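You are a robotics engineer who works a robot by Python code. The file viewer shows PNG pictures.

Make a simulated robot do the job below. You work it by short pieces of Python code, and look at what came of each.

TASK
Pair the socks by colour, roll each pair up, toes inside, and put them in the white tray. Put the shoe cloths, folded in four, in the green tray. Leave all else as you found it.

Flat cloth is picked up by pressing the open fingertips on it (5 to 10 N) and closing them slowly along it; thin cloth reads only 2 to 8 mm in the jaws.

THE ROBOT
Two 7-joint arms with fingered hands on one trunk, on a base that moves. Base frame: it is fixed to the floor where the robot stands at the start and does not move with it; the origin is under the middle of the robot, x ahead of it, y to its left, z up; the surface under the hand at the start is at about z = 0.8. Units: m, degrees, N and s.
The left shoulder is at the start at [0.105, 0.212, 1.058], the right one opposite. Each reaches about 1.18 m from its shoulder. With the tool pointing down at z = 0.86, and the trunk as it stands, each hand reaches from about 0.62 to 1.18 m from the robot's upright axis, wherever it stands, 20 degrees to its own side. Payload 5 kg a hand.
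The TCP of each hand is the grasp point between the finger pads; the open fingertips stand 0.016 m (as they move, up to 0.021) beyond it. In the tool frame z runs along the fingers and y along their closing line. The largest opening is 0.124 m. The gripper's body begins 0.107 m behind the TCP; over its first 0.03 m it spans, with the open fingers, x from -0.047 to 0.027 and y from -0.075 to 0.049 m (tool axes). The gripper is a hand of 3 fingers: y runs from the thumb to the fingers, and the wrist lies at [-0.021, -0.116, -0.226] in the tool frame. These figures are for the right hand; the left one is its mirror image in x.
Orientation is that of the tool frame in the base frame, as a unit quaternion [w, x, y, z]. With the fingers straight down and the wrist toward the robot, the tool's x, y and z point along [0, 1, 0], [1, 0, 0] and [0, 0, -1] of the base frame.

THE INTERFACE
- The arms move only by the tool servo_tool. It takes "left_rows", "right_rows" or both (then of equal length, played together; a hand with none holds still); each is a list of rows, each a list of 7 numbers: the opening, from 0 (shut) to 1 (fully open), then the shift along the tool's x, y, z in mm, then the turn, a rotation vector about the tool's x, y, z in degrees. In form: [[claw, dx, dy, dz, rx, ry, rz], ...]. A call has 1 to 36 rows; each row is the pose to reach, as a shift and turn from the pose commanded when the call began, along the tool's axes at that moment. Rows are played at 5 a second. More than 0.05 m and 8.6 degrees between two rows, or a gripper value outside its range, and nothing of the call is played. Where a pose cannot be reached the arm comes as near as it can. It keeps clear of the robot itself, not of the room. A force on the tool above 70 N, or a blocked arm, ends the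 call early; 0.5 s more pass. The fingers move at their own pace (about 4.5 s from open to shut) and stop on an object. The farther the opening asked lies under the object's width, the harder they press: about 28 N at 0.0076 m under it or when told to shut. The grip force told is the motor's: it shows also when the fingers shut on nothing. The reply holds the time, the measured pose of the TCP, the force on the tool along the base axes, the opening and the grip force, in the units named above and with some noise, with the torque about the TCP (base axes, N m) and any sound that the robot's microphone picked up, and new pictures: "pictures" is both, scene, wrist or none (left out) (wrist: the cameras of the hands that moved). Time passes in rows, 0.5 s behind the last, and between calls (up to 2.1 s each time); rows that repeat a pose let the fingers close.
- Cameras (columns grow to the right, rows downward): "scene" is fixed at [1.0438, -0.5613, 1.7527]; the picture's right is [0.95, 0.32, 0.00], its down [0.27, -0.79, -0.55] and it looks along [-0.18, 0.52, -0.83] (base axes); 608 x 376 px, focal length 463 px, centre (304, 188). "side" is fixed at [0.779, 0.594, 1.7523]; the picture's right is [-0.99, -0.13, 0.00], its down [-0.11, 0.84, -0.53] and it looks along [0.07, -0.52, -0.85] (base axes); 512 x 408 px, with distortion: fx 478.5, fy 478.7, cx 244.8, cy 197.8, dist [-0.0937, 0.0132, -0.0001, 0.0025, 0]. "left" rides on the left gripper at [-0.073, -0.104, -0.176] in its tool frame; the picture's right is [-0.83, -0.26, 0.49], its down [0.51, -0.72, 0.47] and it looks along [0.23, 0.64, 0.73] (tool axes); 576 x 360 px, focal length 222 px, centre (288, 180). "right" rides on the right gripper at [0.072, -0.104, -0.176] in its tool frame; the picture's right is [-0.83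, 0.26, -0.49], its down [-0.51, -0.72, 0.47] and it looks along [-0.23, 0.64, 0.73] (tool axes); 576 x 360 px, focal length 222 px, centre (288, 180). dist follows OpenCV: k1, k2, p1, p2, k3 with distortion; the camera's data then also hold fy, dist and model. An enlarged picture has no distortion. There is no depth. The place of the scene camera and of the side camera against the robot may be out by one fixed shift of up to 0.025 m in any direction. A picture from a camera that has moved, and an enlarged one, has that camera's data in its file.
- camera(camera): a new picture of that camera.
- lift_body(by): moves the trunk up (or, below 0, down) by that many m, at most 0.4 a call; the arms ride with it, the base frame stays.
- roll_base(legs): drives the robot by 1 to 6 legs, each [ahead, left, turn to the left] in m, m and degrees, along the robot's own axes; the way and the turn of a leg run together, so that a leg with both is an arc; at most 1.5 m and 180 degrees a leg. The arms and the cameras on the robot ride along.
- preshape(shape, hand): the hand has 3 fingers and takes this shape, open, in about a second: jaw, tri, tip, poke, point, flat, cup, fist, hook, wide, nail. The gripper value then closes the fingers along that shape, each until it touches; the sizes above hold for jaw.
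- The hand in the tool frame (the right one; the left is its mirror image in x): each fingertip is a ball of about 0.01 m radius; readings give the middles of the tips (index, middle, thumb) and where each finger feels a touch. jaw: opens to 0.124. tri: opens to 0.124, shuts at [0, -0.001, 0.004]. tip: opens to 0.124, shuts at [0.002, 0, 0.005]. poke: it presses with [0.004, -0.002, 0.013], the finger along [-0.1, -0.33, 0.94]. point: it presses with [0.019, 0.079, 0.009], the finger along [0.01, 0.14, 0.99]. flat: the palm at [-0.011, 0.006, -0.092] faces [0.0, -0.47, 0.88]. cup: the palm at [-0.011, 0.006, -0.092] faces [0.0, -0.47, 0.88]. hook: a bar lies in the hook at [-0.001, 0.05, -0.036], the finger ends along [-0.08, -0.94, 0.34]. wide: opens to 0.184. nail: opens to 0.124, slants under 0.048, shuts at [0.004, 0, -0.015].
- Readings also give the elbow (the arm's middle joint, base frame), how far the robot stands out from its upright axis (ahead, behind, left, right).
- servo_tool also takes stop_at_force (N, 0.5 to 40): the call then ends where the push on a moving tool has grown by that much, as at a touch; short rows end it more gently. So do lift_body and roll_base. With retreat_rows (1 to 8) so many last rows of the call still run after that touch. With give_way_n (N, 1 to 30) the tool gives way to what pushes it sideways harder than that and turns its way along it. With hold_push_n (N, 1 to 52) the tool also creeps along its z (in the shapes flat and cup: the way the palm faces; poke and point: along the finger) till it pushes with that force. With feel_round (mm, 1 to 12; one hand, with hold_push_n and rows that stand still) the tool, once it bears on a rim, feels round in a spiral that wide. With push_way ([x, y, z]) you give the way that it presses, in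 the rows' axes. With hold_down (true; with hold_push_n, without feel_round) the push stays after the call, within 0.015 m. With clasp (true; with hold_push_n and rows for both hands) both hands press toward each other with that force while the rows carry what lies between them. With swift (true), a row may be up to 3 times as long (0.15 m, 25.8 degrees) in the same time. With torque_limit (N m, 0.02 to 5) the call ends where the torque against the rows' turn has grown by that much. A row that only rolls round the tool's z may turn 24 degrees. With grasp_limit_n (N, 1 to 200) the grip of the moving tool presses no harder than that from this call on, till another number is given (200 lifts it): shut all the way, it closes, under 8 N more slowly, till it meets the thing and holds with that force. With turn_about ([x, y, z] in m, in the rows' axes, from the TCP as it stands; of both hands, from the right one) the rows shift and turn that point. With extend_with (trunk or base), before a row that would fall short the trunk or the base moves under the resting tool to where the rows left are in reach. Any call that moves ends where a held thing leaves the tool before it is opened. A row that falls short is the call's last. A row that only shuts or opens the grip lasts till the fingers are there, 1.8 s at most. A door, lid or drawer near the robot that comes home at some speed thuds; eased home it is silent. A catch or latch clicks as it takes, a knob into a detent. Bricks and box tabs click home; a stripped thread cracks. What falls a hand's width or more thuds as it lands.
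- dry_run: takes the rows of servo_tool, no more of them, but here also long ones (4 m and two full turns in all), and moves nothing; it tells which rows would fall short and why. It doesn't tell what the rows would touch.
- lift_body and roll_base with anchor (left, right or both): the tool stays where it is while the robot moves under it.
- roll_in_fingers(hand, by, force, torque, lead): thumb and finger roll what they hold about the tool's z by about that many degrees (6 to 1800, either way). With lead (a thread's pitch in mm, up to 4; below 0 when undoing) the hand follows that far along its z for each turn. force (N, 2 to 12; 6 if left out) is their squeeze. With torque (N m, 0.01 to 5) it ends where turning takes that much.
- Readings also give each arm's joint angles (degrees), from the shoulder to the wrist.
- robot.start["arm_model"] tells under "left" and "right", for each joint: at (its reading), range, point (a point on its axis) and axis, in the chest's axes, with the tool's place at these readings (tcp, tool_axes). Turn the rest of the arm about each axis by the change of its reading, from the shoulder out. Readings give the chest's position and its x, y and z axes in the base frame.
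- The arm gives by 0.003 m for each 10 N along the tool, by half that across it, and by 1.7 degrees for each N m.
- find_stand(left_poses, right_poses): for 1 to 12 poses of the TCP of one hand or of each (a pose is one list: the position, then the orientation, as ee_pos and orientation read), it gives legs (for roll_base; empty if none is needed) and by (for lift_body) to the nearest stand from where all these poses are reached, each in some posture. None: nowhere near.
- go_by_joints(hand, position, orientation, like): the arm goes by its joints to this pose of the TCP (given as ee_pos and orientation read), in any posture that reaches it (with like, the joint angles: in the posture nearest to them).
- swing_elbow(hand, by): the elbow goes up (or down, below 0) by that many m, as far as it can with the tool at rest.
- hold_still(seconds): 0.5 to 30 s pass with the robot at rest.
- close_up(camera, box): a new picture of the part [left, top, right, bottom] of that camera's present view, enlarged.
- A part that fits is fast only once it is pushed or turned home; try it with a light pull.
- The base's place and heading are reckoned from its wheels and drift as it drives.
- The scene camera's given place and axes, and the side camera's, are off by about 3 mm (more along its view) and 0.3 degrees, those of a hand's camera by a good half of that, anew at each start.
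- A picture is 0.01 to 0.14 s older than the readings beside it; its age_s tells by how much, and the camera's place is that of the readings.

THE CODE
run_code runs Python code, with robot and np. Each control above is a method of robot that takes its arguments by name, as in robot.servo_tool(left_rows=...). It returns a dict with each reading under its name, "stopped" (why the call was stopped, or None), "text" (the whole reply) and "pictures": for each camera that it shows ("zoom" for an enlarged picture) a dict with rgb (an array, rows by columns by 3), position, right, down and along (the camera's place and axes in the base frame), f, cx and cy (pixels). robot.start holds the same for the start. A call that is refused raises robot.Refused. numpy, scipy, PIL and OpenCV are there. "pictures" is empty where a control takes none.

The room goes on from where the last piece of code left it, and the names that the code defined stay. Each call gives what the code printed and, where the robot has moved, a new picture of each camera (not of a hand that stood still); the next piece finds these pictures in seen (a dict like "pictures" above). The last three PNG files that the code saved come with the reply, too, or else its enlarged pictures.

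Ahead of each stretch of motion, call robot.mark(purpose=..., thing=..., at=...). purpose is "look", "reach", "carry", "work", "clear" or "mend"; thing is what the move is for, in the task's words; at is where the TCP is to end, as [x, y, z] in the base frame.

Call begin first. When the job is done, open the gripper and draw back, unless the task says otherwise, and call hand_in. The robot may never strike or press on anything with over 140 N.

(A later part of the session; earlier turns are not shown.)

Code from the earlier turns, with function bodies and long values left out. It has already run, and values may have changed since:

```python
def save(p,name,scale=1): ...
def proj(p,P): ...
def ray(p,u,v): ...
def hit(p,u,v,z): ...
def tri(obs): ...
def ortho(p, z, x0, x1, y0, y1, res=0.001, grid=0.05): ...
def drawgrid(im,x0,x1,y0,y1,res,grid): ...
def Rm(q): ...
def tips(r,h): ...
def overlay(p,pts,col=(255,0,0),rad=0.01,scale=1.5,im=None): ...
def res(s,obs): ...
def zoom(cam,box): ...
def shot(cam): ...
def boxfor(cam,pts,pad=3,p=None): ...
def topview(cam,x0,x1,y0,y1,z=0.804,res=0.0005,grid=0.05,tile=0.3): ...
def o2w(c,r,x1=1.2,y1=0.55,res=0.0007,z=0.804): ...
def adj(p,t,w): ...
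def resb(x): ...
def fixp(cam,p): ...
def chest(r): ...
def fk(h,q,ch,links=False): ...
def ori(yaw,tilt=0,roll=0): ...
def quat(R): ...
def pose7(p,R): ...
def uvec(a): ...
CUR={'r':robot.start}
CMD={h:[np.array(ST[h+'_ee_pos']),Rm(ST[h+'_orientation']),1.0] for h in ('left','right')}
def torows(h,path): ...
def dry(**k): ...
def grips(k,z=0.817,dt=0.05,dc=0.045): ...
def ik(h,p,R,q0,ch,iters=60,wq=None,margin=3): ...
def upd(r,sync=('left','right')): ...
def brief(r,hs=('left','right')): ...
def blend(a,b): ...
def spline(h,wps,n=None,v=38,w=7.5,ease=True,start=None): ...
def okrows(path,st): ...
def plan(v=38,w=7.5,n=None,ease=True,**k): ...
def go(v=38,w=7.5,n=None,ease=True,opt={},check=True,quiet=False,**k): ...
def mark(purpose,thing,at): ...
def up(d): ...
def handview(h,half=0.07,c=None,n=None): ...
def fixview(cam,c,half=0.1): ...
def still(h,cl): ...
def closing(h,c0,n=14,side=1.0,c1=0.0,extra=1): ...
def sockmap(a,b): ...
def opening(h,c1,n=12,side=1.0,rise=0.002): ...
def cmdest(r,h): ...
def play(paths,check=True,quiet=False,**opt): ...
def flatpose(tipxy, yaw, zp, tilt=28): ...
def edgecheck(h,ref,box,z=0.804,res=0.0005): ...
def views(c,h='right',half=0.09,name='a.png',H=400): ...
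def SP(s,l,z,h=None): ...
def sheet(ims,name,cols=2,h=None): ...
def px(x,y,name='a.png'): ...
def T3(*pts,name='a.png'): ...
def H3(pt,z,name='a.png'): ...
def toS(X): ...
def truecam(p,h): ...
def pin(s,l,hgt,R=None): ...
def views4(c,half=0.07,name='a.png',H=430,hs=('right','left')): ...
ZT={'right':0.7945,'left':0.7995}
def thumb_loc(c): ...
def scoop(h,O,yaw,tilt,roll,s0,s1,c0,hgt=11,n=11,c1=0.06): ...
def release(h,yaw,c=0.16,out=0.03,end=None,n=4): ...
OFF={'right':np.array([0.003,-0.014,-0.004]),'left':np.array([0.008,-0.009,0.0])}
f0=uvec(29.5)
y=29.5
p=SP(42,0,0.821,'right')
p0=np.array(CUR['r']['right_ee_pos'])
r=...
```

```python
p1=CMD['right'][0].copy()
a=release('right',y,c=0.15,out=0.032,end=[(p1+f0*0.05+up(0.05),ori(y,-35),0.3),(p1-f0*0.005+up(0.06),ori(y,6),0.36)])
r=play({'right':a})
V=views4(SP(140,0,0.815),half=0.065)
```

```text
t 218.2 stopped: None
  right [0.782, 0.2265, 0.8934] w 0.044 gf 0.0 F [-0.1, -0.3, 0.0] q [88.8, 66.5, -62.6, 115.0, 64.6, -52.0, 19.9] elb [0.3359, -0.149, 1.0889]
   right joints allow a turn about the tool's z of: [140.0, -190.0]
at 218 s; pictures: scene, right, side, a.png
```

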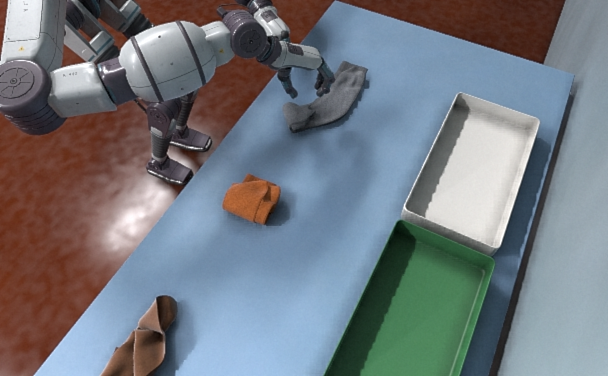

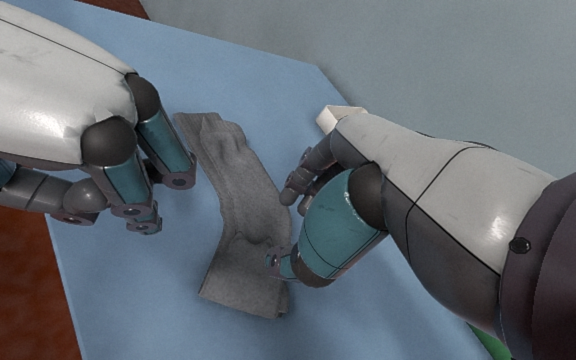

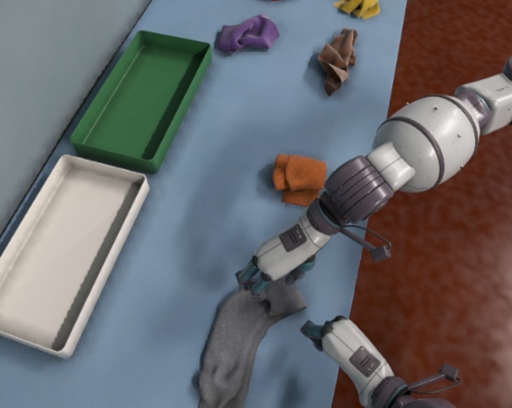

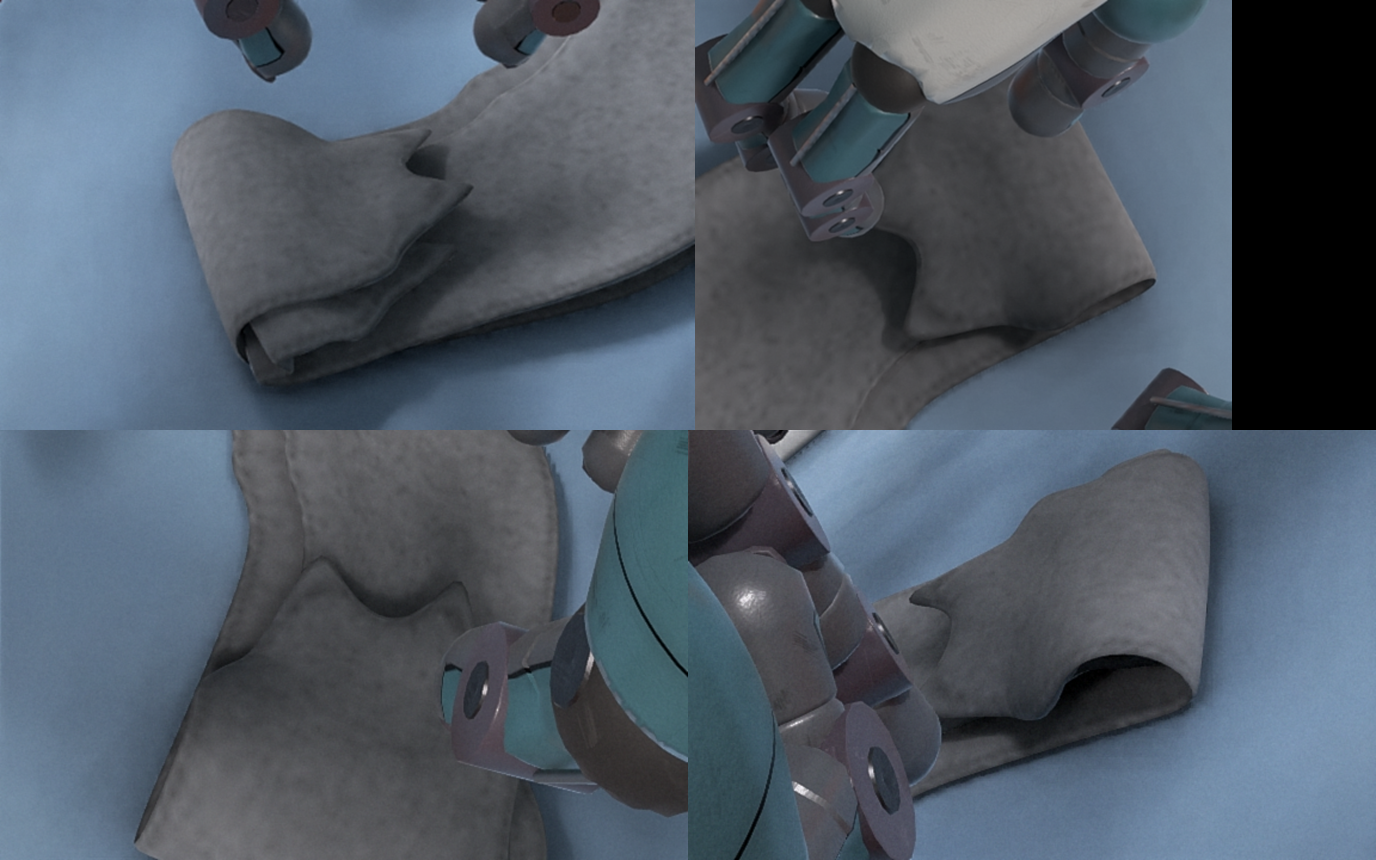

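```python
for nm,pp in {'rear inner':[(1153,280),(137,840),(1192,700)],'rear outer':[(238,345),(1195,462)],'spike in':[(428,130),(908,330),(322,560)],'spike out':[(470,188),(460,582),(912,597)]}.items():
    X,e=T3(*pp); print(nm,X,e,toS(X))
print(toS(H3((447,245),0.812)),toS(H3((262,382),0.806)))
```

```text
rear inner [0.7128 0.2466 0.8052] [0.0005 0.0007 0.0005] [92.5 38.   5.2]
rear outer [0.7602 0.1749 0.8192] [0.0001 0.0001] [ 98.4 -47.8  19.2]
spike in [0.785  0.2757 0.8163] [0.0016 0.0008 0.0022] [169.7  27.8  16.3]
spike out [0.8079 0.2467 0.8291] [0.0008 0.0015 0.0008] [175.3  -8.8  29.1]
[168.1 -14.4  12. ] [104.5 -52.    6. ]
at 218 s; pictures: none, as the robot has not moved
```

```python
toe=SP(94,-5,0); y=35; f0=uvec(y); n0=uvec(y+90)
O=SP(0,-3,0)
st,cl=scoop('right',O,y,4,0,-5,13,0.32,hgt=19,n=10)
cl=[(p+up(0.005*min(1,i/9)),R,c) for i,(p,R,c) in enumerate(cl)]
mark('work','grey socks',cl[-1][0])
a=spline('right',[(st[0]+up(0.03),ori(y,5),0.33),st],v=20)
r=play({'right':a+cl})
V=views4(SP(35,0,0.82),half=0.06,H=380)
```

```text
t 223.4 stopped: None
  right [0.7603, 0.2079, 0.8237] w 0.0068 gf 28.1 F [0.2, 0.1, 0.3] q [83.1, 68.2, -64.3, 113.1, 67.0, -45.7, 10.6] elb [0.315, -0.155, 1.0771]
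   left_mean force: [0.23, -0.79, -0.03] | right_mean force: [0.16, 0.05, 0.31] | right joints allow a turn about the tool's z of: [150.0, -180.0]
at 223 s; pictures: scene, right, side, a.png
```

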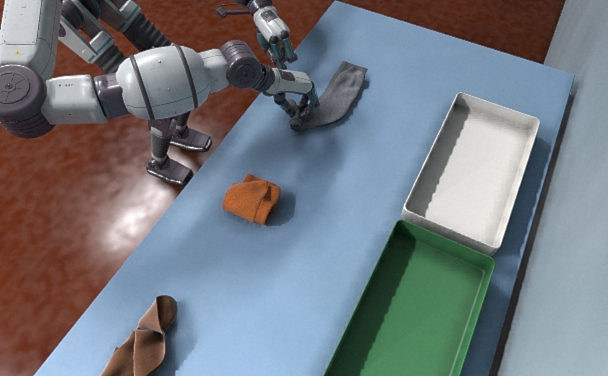

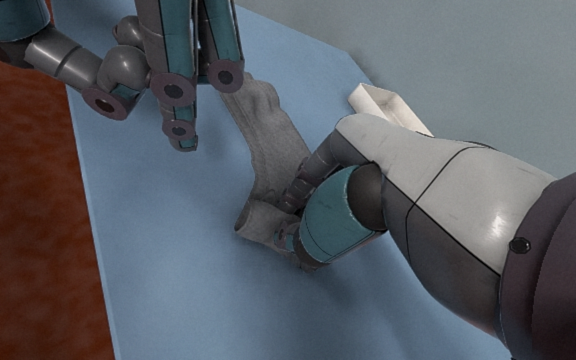

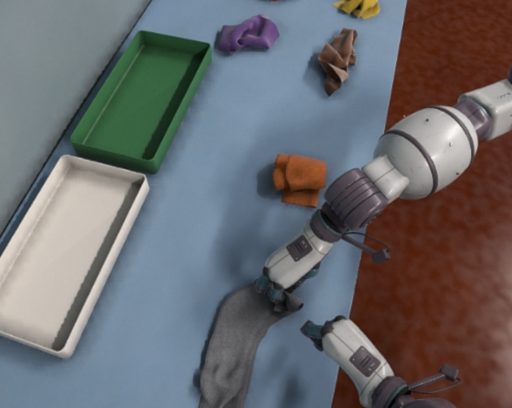

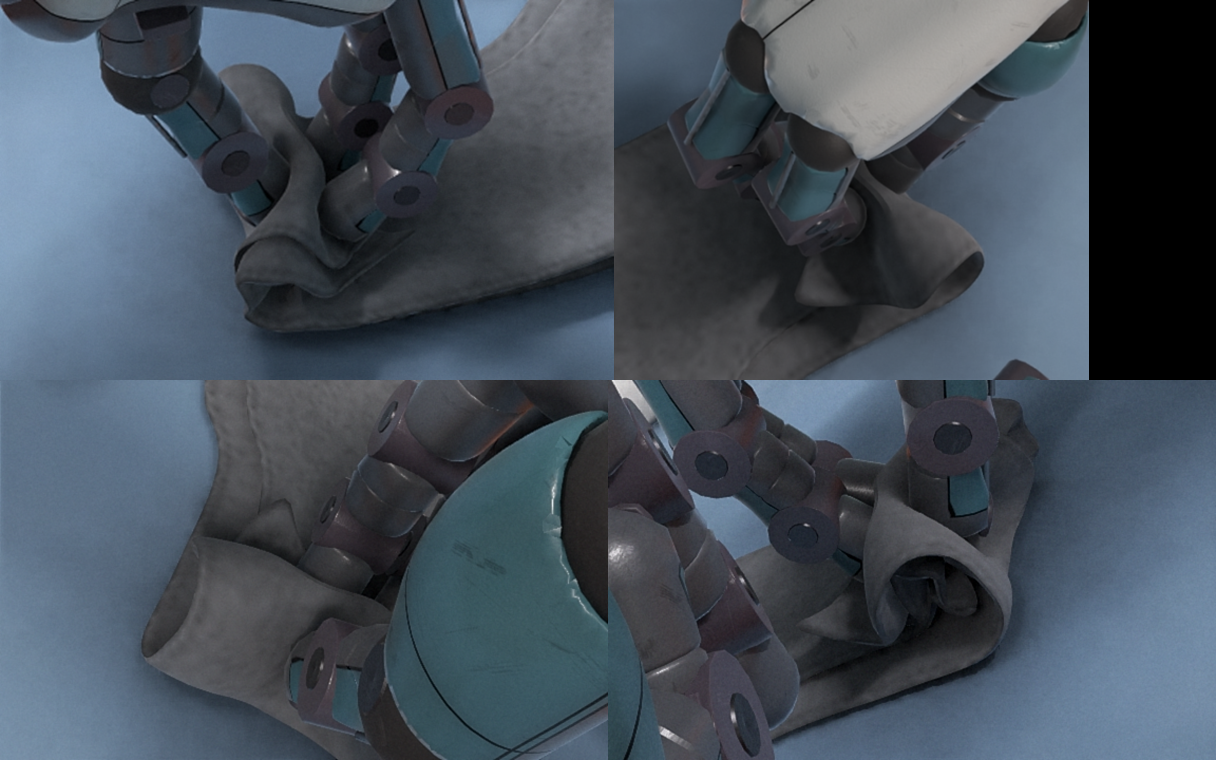

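```python
p0=CMD['right'][0].copy(); f=f0
mark('work','grey socks',p0+f*0.034+up(0.01))
r=go(v=12,w=7,right=[(p0-f*0.006+up(0.021),ori(y,-2),0),(p0-f*0.004+up(0.036),ori(y,-26),0),(p0+f*0.014+up(0.028),ori(y,-48),0),(p0+f*0.036+up(0.011),ori(y,-57),0)])
V=views4(SP(35,0,0.82),half=0.06,H=380)
```

```text
t 226.6 stopped: None
  right [0.7888, 0.229, 0.8346] w 0.0006 gf 28.3 F [-0.3, 0.4, 0.3] q [106.9, 34.9, -83.8, 74.7, 81.1, -105.3, 4.4] elb [0.5419, 0.0319, 1.0969]
   right joints allow a turn about the tool's z of: [110.0, -70.0]
at 227 s; pictures: scene, right, side, a.png
```

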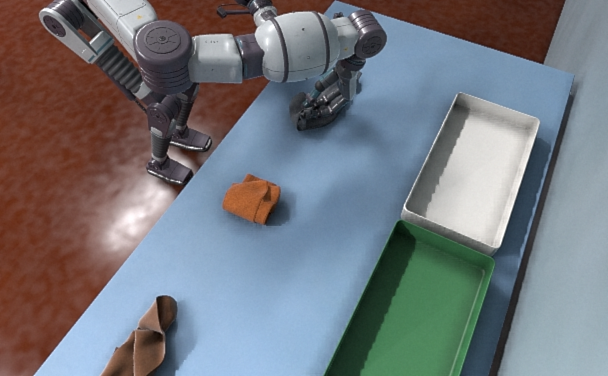

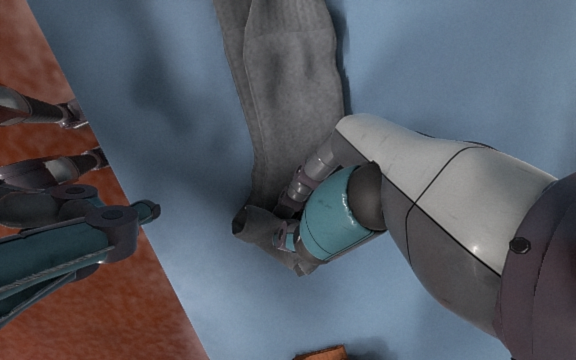

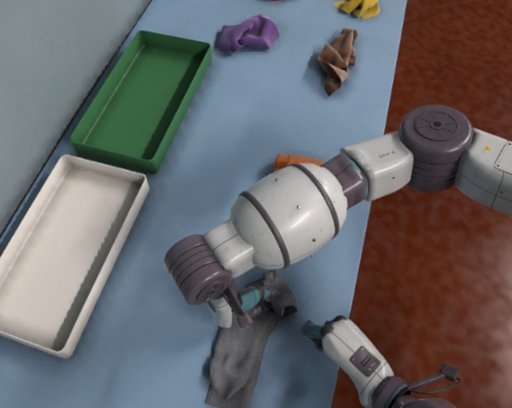

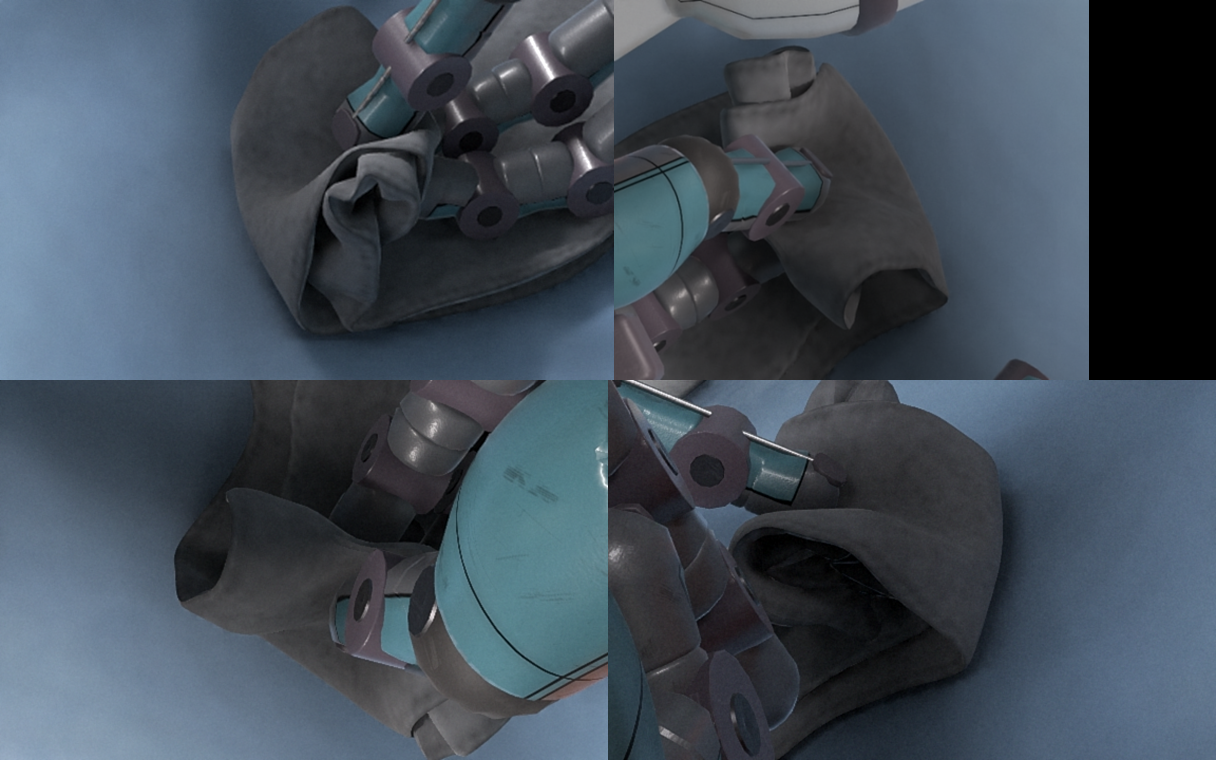

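```python
for nm,pp in {'front':[(848,328),(230,490),(730,550)],'rear':[(945,300),(180,600),(965,665)]}.items():
    X,e=T3(*pp); print(nm,X,e,toS(X))
print(toS(CMD['right'][0]-OFF['right']))
```

```text
front [0.7625 0.283  0.8552] [0.0041 0.0048 0.0079] [64.2 44.2 55.2]
rear [0.7276 0.2539 0.8112] [0.0053 0.01   0.0052] [18.9 40.4 11.2]
[63.4 -2.8 38.6]
at 227 s; pictures: none, as the robot has not moved
```

```python
RL=ori(y-68,32)
mark('work','grey socks',pin(50,31,12)[0])
r=go(v=24,left=[pin(42,55,78),pin(45,34,60),pin(49,31,24)],right=[(CMD['right'][0]+f0*0.005-up(0.001),CMD['right'][1],0)],quiet=True)
r=go(n=4,ease=False,left=[pin(50,31,10)],opt=dict(stop_at_force=1.5))
print(toS(tips(r,'left')[0]-OFF['left']))
V=views4(SP(45,0,0.82),half=0.06,H=330,name='b.png')
p1=CMD['right'][0].copy()
a=release('right',y,c=0.15,out=0.026,end=[(p1+f0*0.04-n0*0.012+up(0.045),ori(y+1,-35),0.32),(SP(55,-20,0.885,'right'),ori(y+2,22,5),0.46)])
r=play({'right':a})
V=views4(SP(50,-5,0.82),half=0.06)
```

```text
t 230.7 stopped: stopped in row 4 (left hand): the force on the tool changed by as much as was asked; the commanded pose now lies on the row's line, as far along as the tool got
  left [0.7651, 0.2612, 0.8171] w 0.0 gf 0.0 F [-1.3, 0.2, 1.5] q [77.9, 19.0, -74.1, 108.5, -3.7, -56.1, 59.6] elb [0.4891, 0.824, 0.884]
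   left joints allow a turn about the tool's z of: [140.0, -90.0] | stopped in row 4 (left hand): the force on the tool changed by as much as was asked; the commanded pose now lies on the row's line, as far along as the tool got
[51.2 31.7 15.2]
t 236.4 stopped: None
  right [0.7924, 0.2097, 0.8813] w 0.0542 gf 0.1 F [0.4, 0.0, 0.8] q [81.5, 72.0, -61.9, 110.4, 87.1, -26.3, -7.6] elb [0.2891, -0.1681, 1.0909]
   right joints allow a turn about the tool's z of: [0.0, 0.0]
at 236 s; pictures: scene, right, left, side, b.png, a.png
```

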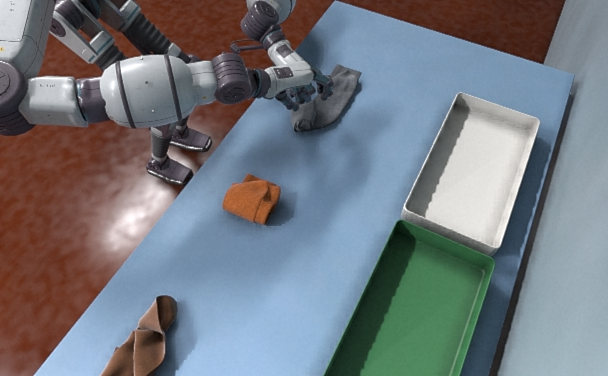

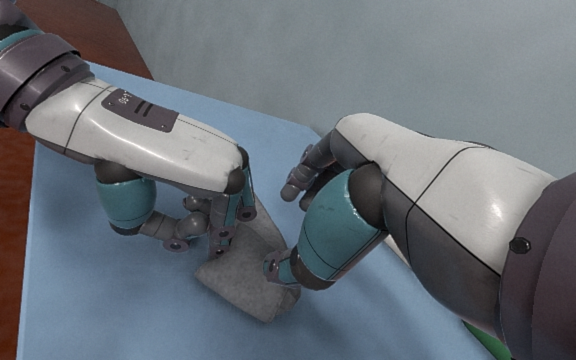

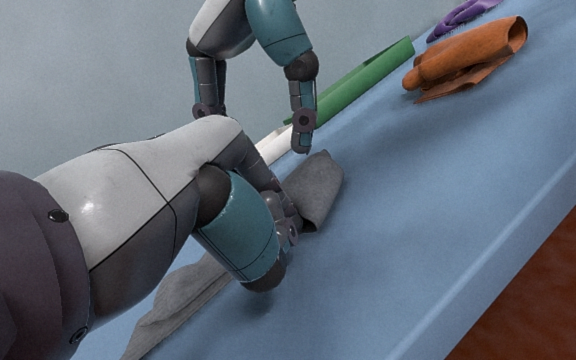

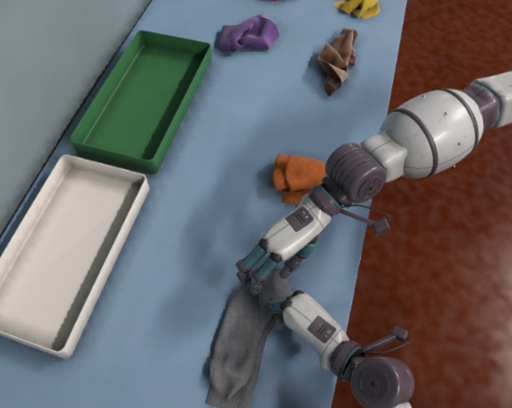

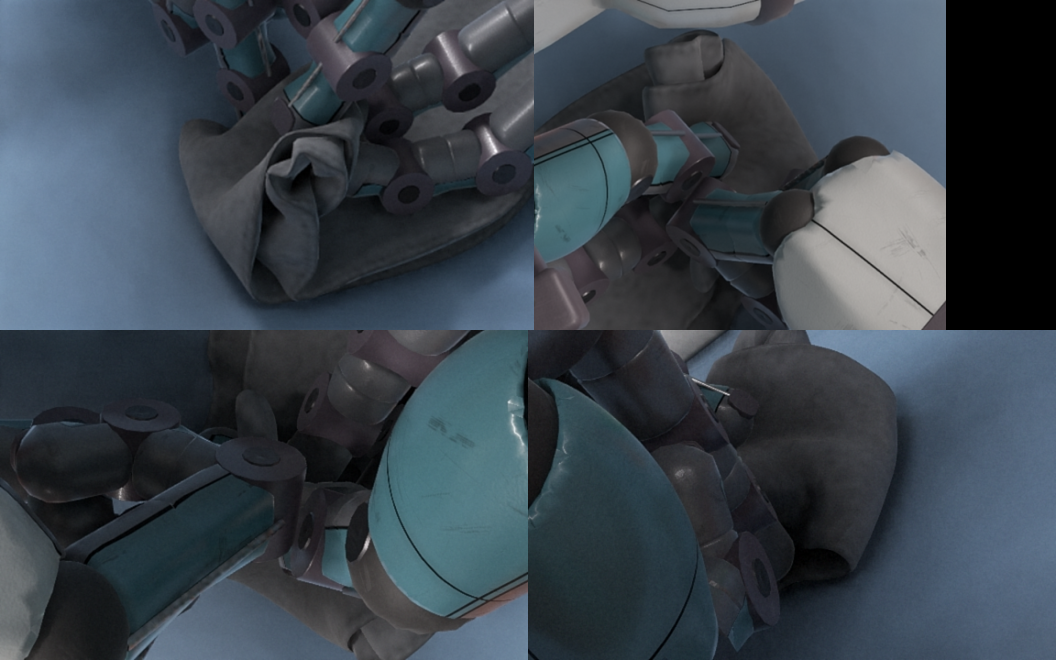

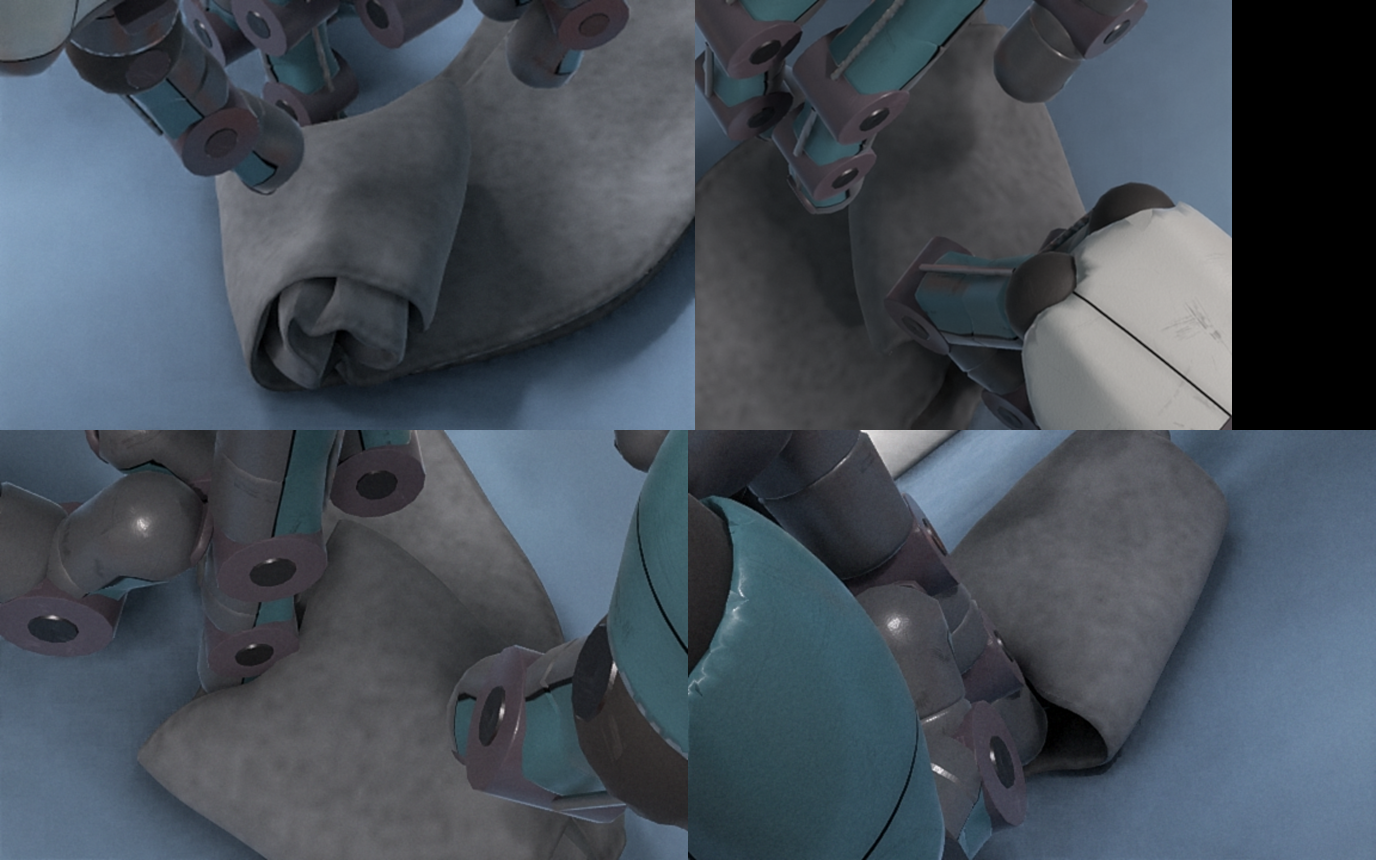

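```python
for nm,pp in {'rear inner':[(140,757),(1112,760)],'rear outer':[(252,362),(1225,505)],'front inner':[(452,85),(885,355),(340,523)]}.items():
    X,e=T3(*pp); print(nm,X,e,toS(X))
print(toS(H3((425,330),0.82)),toS(H3((340,270),0.84)))
box=(0.68,0.95,0.12,0.5)
sheet([topview('scene',*box,z=0.806),topview('side',*box,z=0.806)],'b.png',h=500)
```

```text
rear inner [0.736  0.2547 0.8038] [0.0008 0.0008] [26.3 36.3  3.8]
rear outer [0.7694 0.1805 0.8129] [0.0011 0.0011] [ 11.1 -43.7  12.9]
front inner [0.7957 0.2806 0.8296] [0.0018 0.0012 0.0021] [90.  23.2 29.6]
[ 59.1 -51.4  20. ] [ 37.9 -41.2  40. ]
at 236 s; pictures: b.png
```

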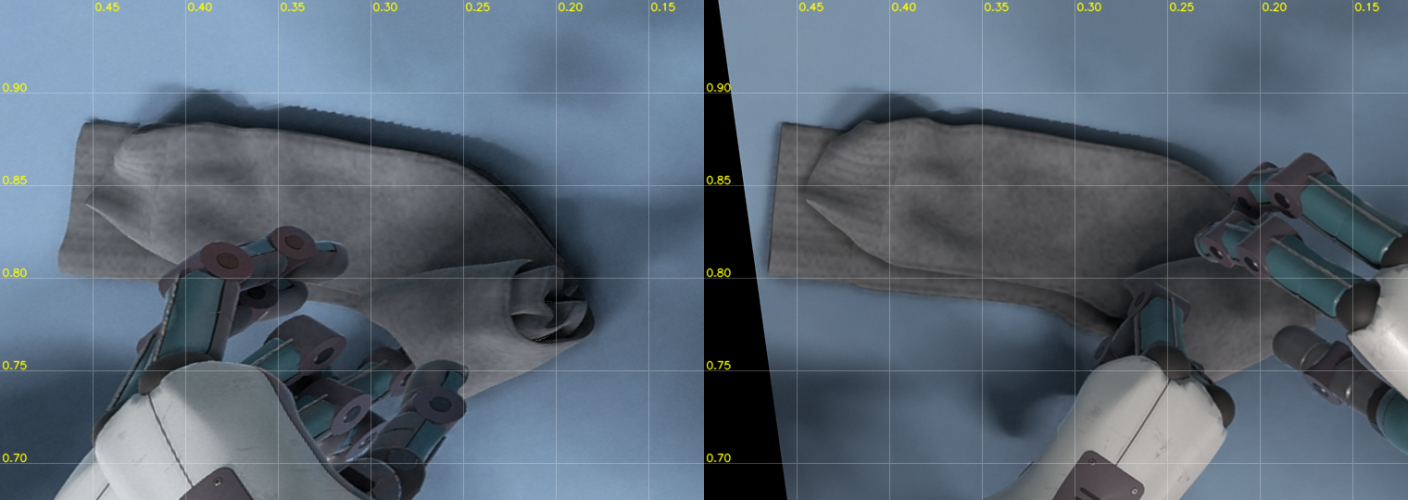

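```python
O=SP(16,-18,0)
st,cl=scoop('right',O,31,24,5,-20,9,0.44,hgt=11.5)
mark('work','grey socks',cl[-1][0])
a=spline('right',[(st[0]+up(0.025)-f0*0.003,st[1],0.45),st],v=20)
r=play({'right':a+cl})
V=views4(SP(42,-10,0.82),half=0.06,H=380)
```

```text
t 240.9 stopped: None
  right [0.7755, 0.1999, 0.816] w 0.0118 gf 27.9 F [0.1, -0.7, 2.8] q [72.7, 73.0, -62.0, 111.9, 65.7, -16.6, 10.9] elb [0.2669, -0.171, 1.0751]
   left_mean force: [0.3, -0.56, -0.16] | right_mean force: [0.12, -0.72, 2.69] | right joints allow a turn about the tool's z of: [0.0, 0.0]
at 241 s; pictures: scene, right, side, a.png
```

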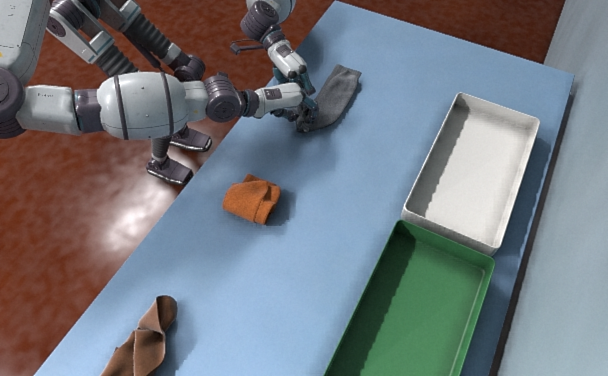

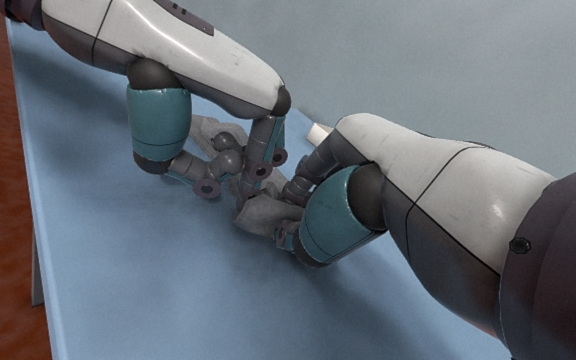

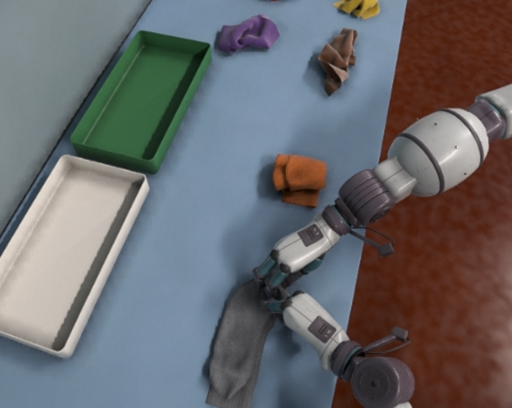

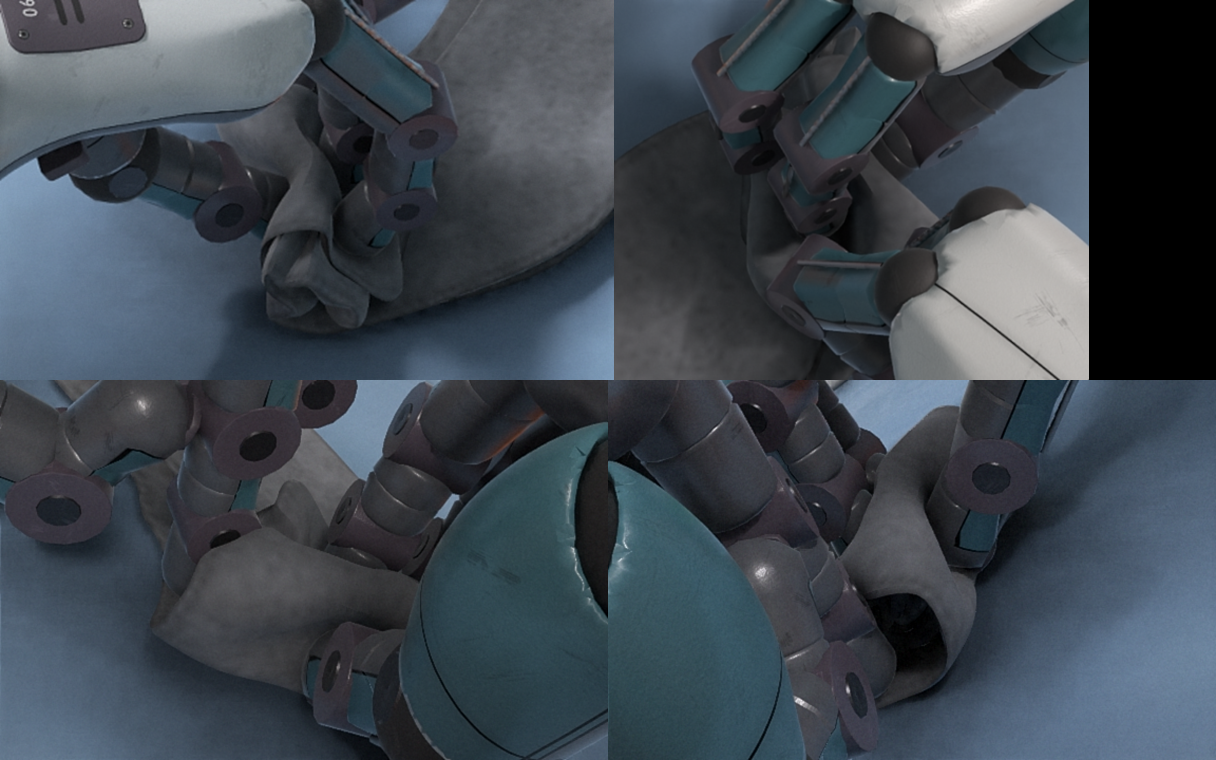

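```python
p0=CMD['right'][0].copy(); pl=CMD['left'][0].copy(); d=np.array([0.066,0.094,0])
mark('work','grey socks',p0+d+up(0.024))
a=still('right',[0,0,0])+spline('right',[(p0+d*0.05+up(0.022),ori(34,10,4),0),(p0+d*0.33+[0.004,-0.003,0.046],ori(47,-15,2),0),(p0+d*0.7+[0.005,-0.003,0.044],ori(67,-40,0),0),(p0+d+up(0.025),ori(82,-60,0),0)],v=14,w=7)
b=spline('left',[(pl+n0*0.014+up(0.028),RL,1.0),(pl+np.array([-0.07,0.055,0.06]),ori(-22,31),1.0)],n=9); b+=[b[-1]]*(len(a)-len(b))
r=play({'right':a,'left':b})
V=views4(CMD['right'][0]-OFF['right']-uvec(70)*0.02-up(0.02),half=0.07)
```

```text
t 245.5 stopped: None
  right [0.8417, 0.2935, 0.8406] w 0.0059 gf 28.8 F [0.3, -0.2, 0.1] q [110.0, 25.3, -89.6, 76.6, 69.5, -103.5, -31.1] elb [0.5811, 0.1051, 1.1071]
  left [0.696, 0.3156, 0.8768] w 0.0 gf 0.1 F [0.4, -0.6, -0.7] q [75.8, 20.7, -72.1, 124.3, -7.5, -78.8, 62.2] elb [0.4751, 0.8371, 0.8728]
   left joints allow a turn about the tool's z of: [130.0, -90.0] | right joints allow a turn about the tool's z of: [50.0, -70.0]
at 246 s; pictures: scene, right, left, side, a.png
```

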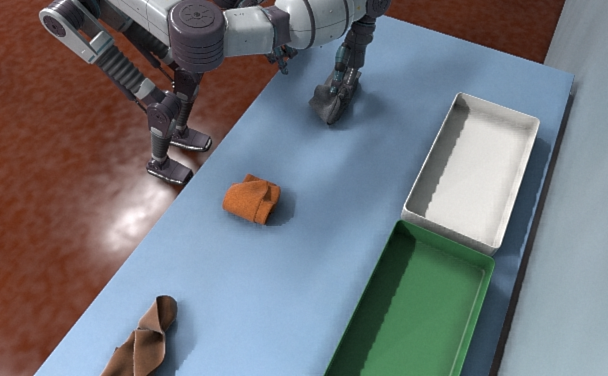

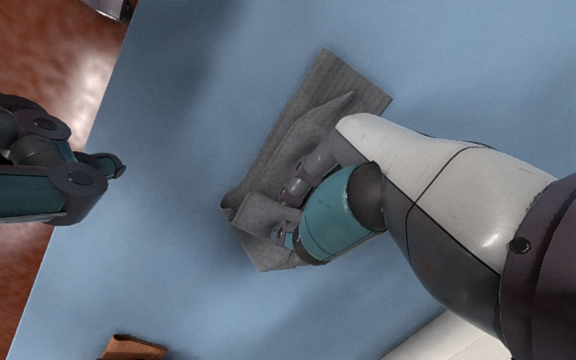

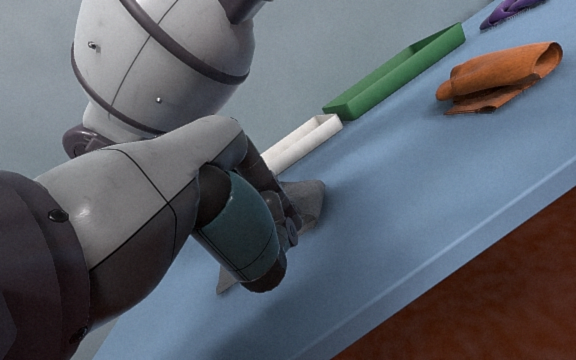

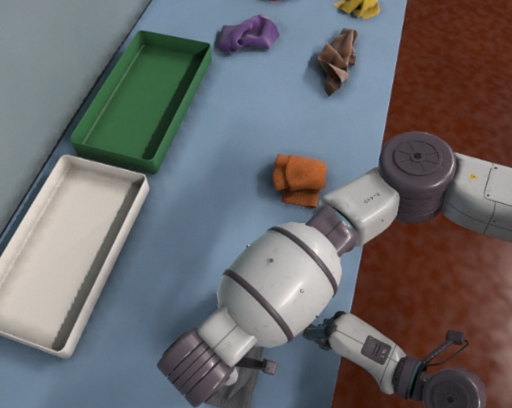

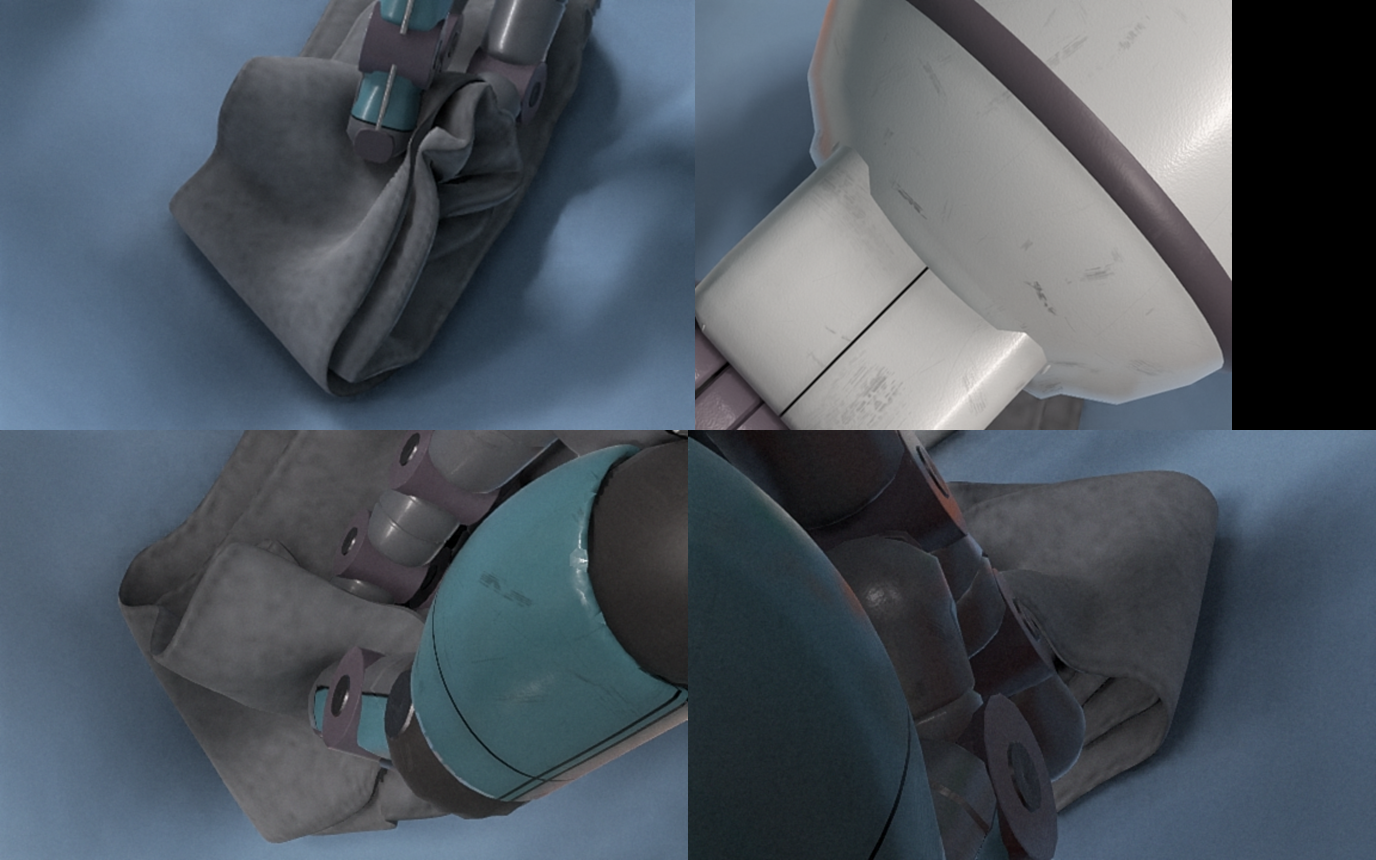

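```python
toe=np.array([0.833,0.26,0]); y=86; f0=uvec(y); n0=uvec(y+90)
for nm,pp in {'front top':[(248,58),(228,543)],'rear top':[(220,110),(160,660)],'rear low':[(170,207),(120,600),(1160,750)],'rear outer':[(328,385),(272,842),(1210,490)]}.items():
    X,e=T3(*pp); print(nm,X,e,toS(X))
print(toS(CMD['right'][0]-OFF['right']))
RL=ori(-2,32)
print(dry(**plan(v=24,left=[pin(26,66,70),pin(32,36,62),pin(44,30,26)],right=[(CMD['right'][0]+f0*0.008-up(0.003),CMD['right'][1],0)])))
```

```text
front top [0.7904 0.3279 0.8451] [0.0028 0.0028] [64.8 47.2 45.1]
rear top [0.7891 0.2954 0.8518] [0.0006 0.0006] [32.3 46.3 51.8]
rear low [0.7733 0.2881 0.8103] [0.0007 0.0066 0.0066] [23.9 61.5 10.3]
rear outer [0.8484 0.2239 0.8186] [0.001  0.0023 0.0026] [-34.9 -17.9  18.6]
[49.  -5.3 44.6]
every row is in reach
left fingertips at the last pose, as now bent (base frame): [[0.813, 0.297, 0.826], [0.777, 0.317, 0.875], [0.78, 0.294, 0.869]]
right fingertips at the last pose, as now bent (base frame): [[0.833, 0.306, 0.824], [0.857, 0.304, 0.825], [0.839, 0.295, 0.844]]
at 247 s; pictures: scene, side
```

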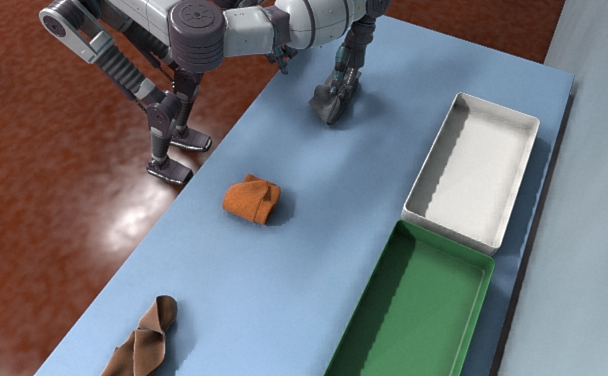

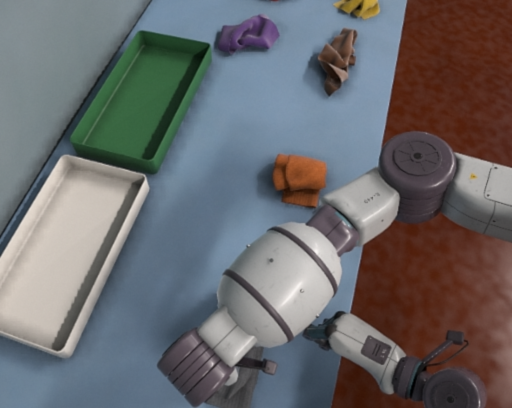

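```python
import inspect
print(CMD, toe, y, f0, n0, OFF, ZT)
views4(np.array([0.84,0.33,0.82]),0.16,'a.png')
```

```text
{'left': [array([0.696 , 0.3156, 0.8768]), array([[ 3.74606593e-01,  7.94751682e-01,  4.77534988e-01],
       [ 9.27183855e-01, -3.21100523e-01, -1.92936659e-01],
       [-2.77555756e-17,  5.15038075e-01, -8.57167301e-01]]), np.float64(1.0)], 'right': [array([0.8417, 0.2935, 0.8406]), array([[-9.90268069e-01,  6.95865505e-02, -1.20527441e-01],
       [ 1.39173101e-01,  4.95134034e-01, -8.57597304e-01],
       [ 1.38777878e-17, -8.66025404e-01, -5.00000000e-01]]), np.float64(0.0)]} [0.833 0.26  0.   ] 86 [0.06975647 0.99756405 0.        ] [-0.99756405  0.06975647  0.        ] {'right': array([ 0.   , -0.015, -0.004]), 'left': array([ 0.008, -0.009,  0.   ])} {'right': 0.7945, 'left': 0.7995}
at 247 s; pictures: a.png
```

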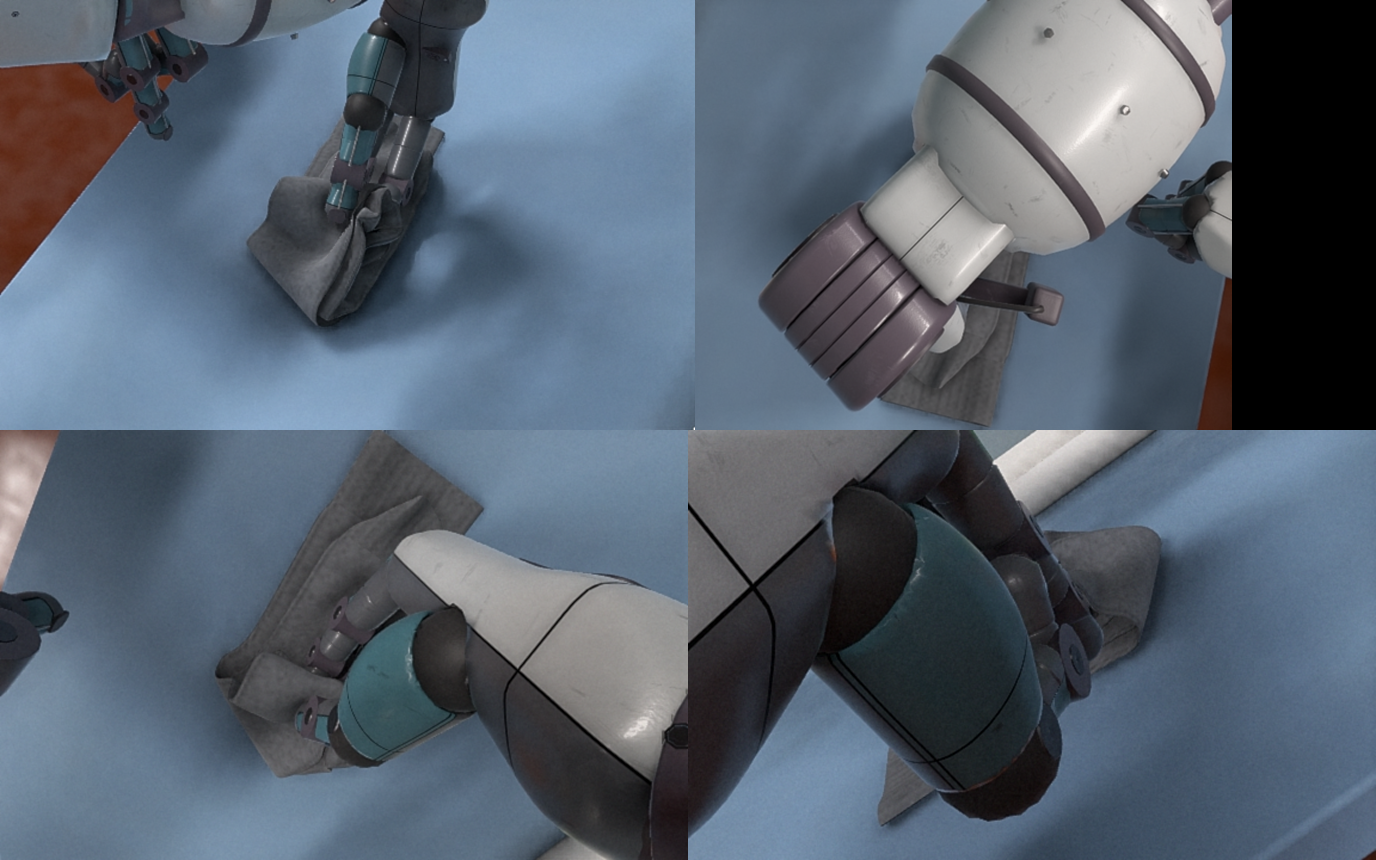

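```python
mark('work','grey socks',pin(44,30,26)[0])
r=go(v=24,left=[pin(26,66,70),pin(32,36,62),pin(44,30,26)],right=[(CMD['right'][0]+f0*0.008-up(0.003),CMD['right'][1],0)])
views4(np.array([0.83,0.31,0.82]),0.11,'a.png')
```

```text
t 249.6 stopped: None
  left [0.8095, 0.3011, 0.8306] w 0.0 gf 0.0 F [-3.7, -3.3, 5.8] q [75.8, 10.0, -71.0, 103.3, -18.9, -84.4, 70.7] elb [0.488, 0.75, 0.8631]
  right [0.8425, 0.3022, 0.8364] w 0.0056 gf 28.0 F [4.1, 2.3, -4.9] q [109.6, 24.3, -89.6, 75.8, 69.3, -103.2, -30.8] elb [0.5832, 0.1119, 1.1051]
   left_touch: [-, [0.0211, 0.0458, -0.0279], -] | right_touch: [-, -, [0.0116, -0.0293, -0.0252]] | left joints allow a turn about the tool's z of: [90.0, -80.0] | right joints allow a turn about the tool's z of: [70.0, -70.0]
at 250 s; pictures: scene, right, left, side, a.png
```

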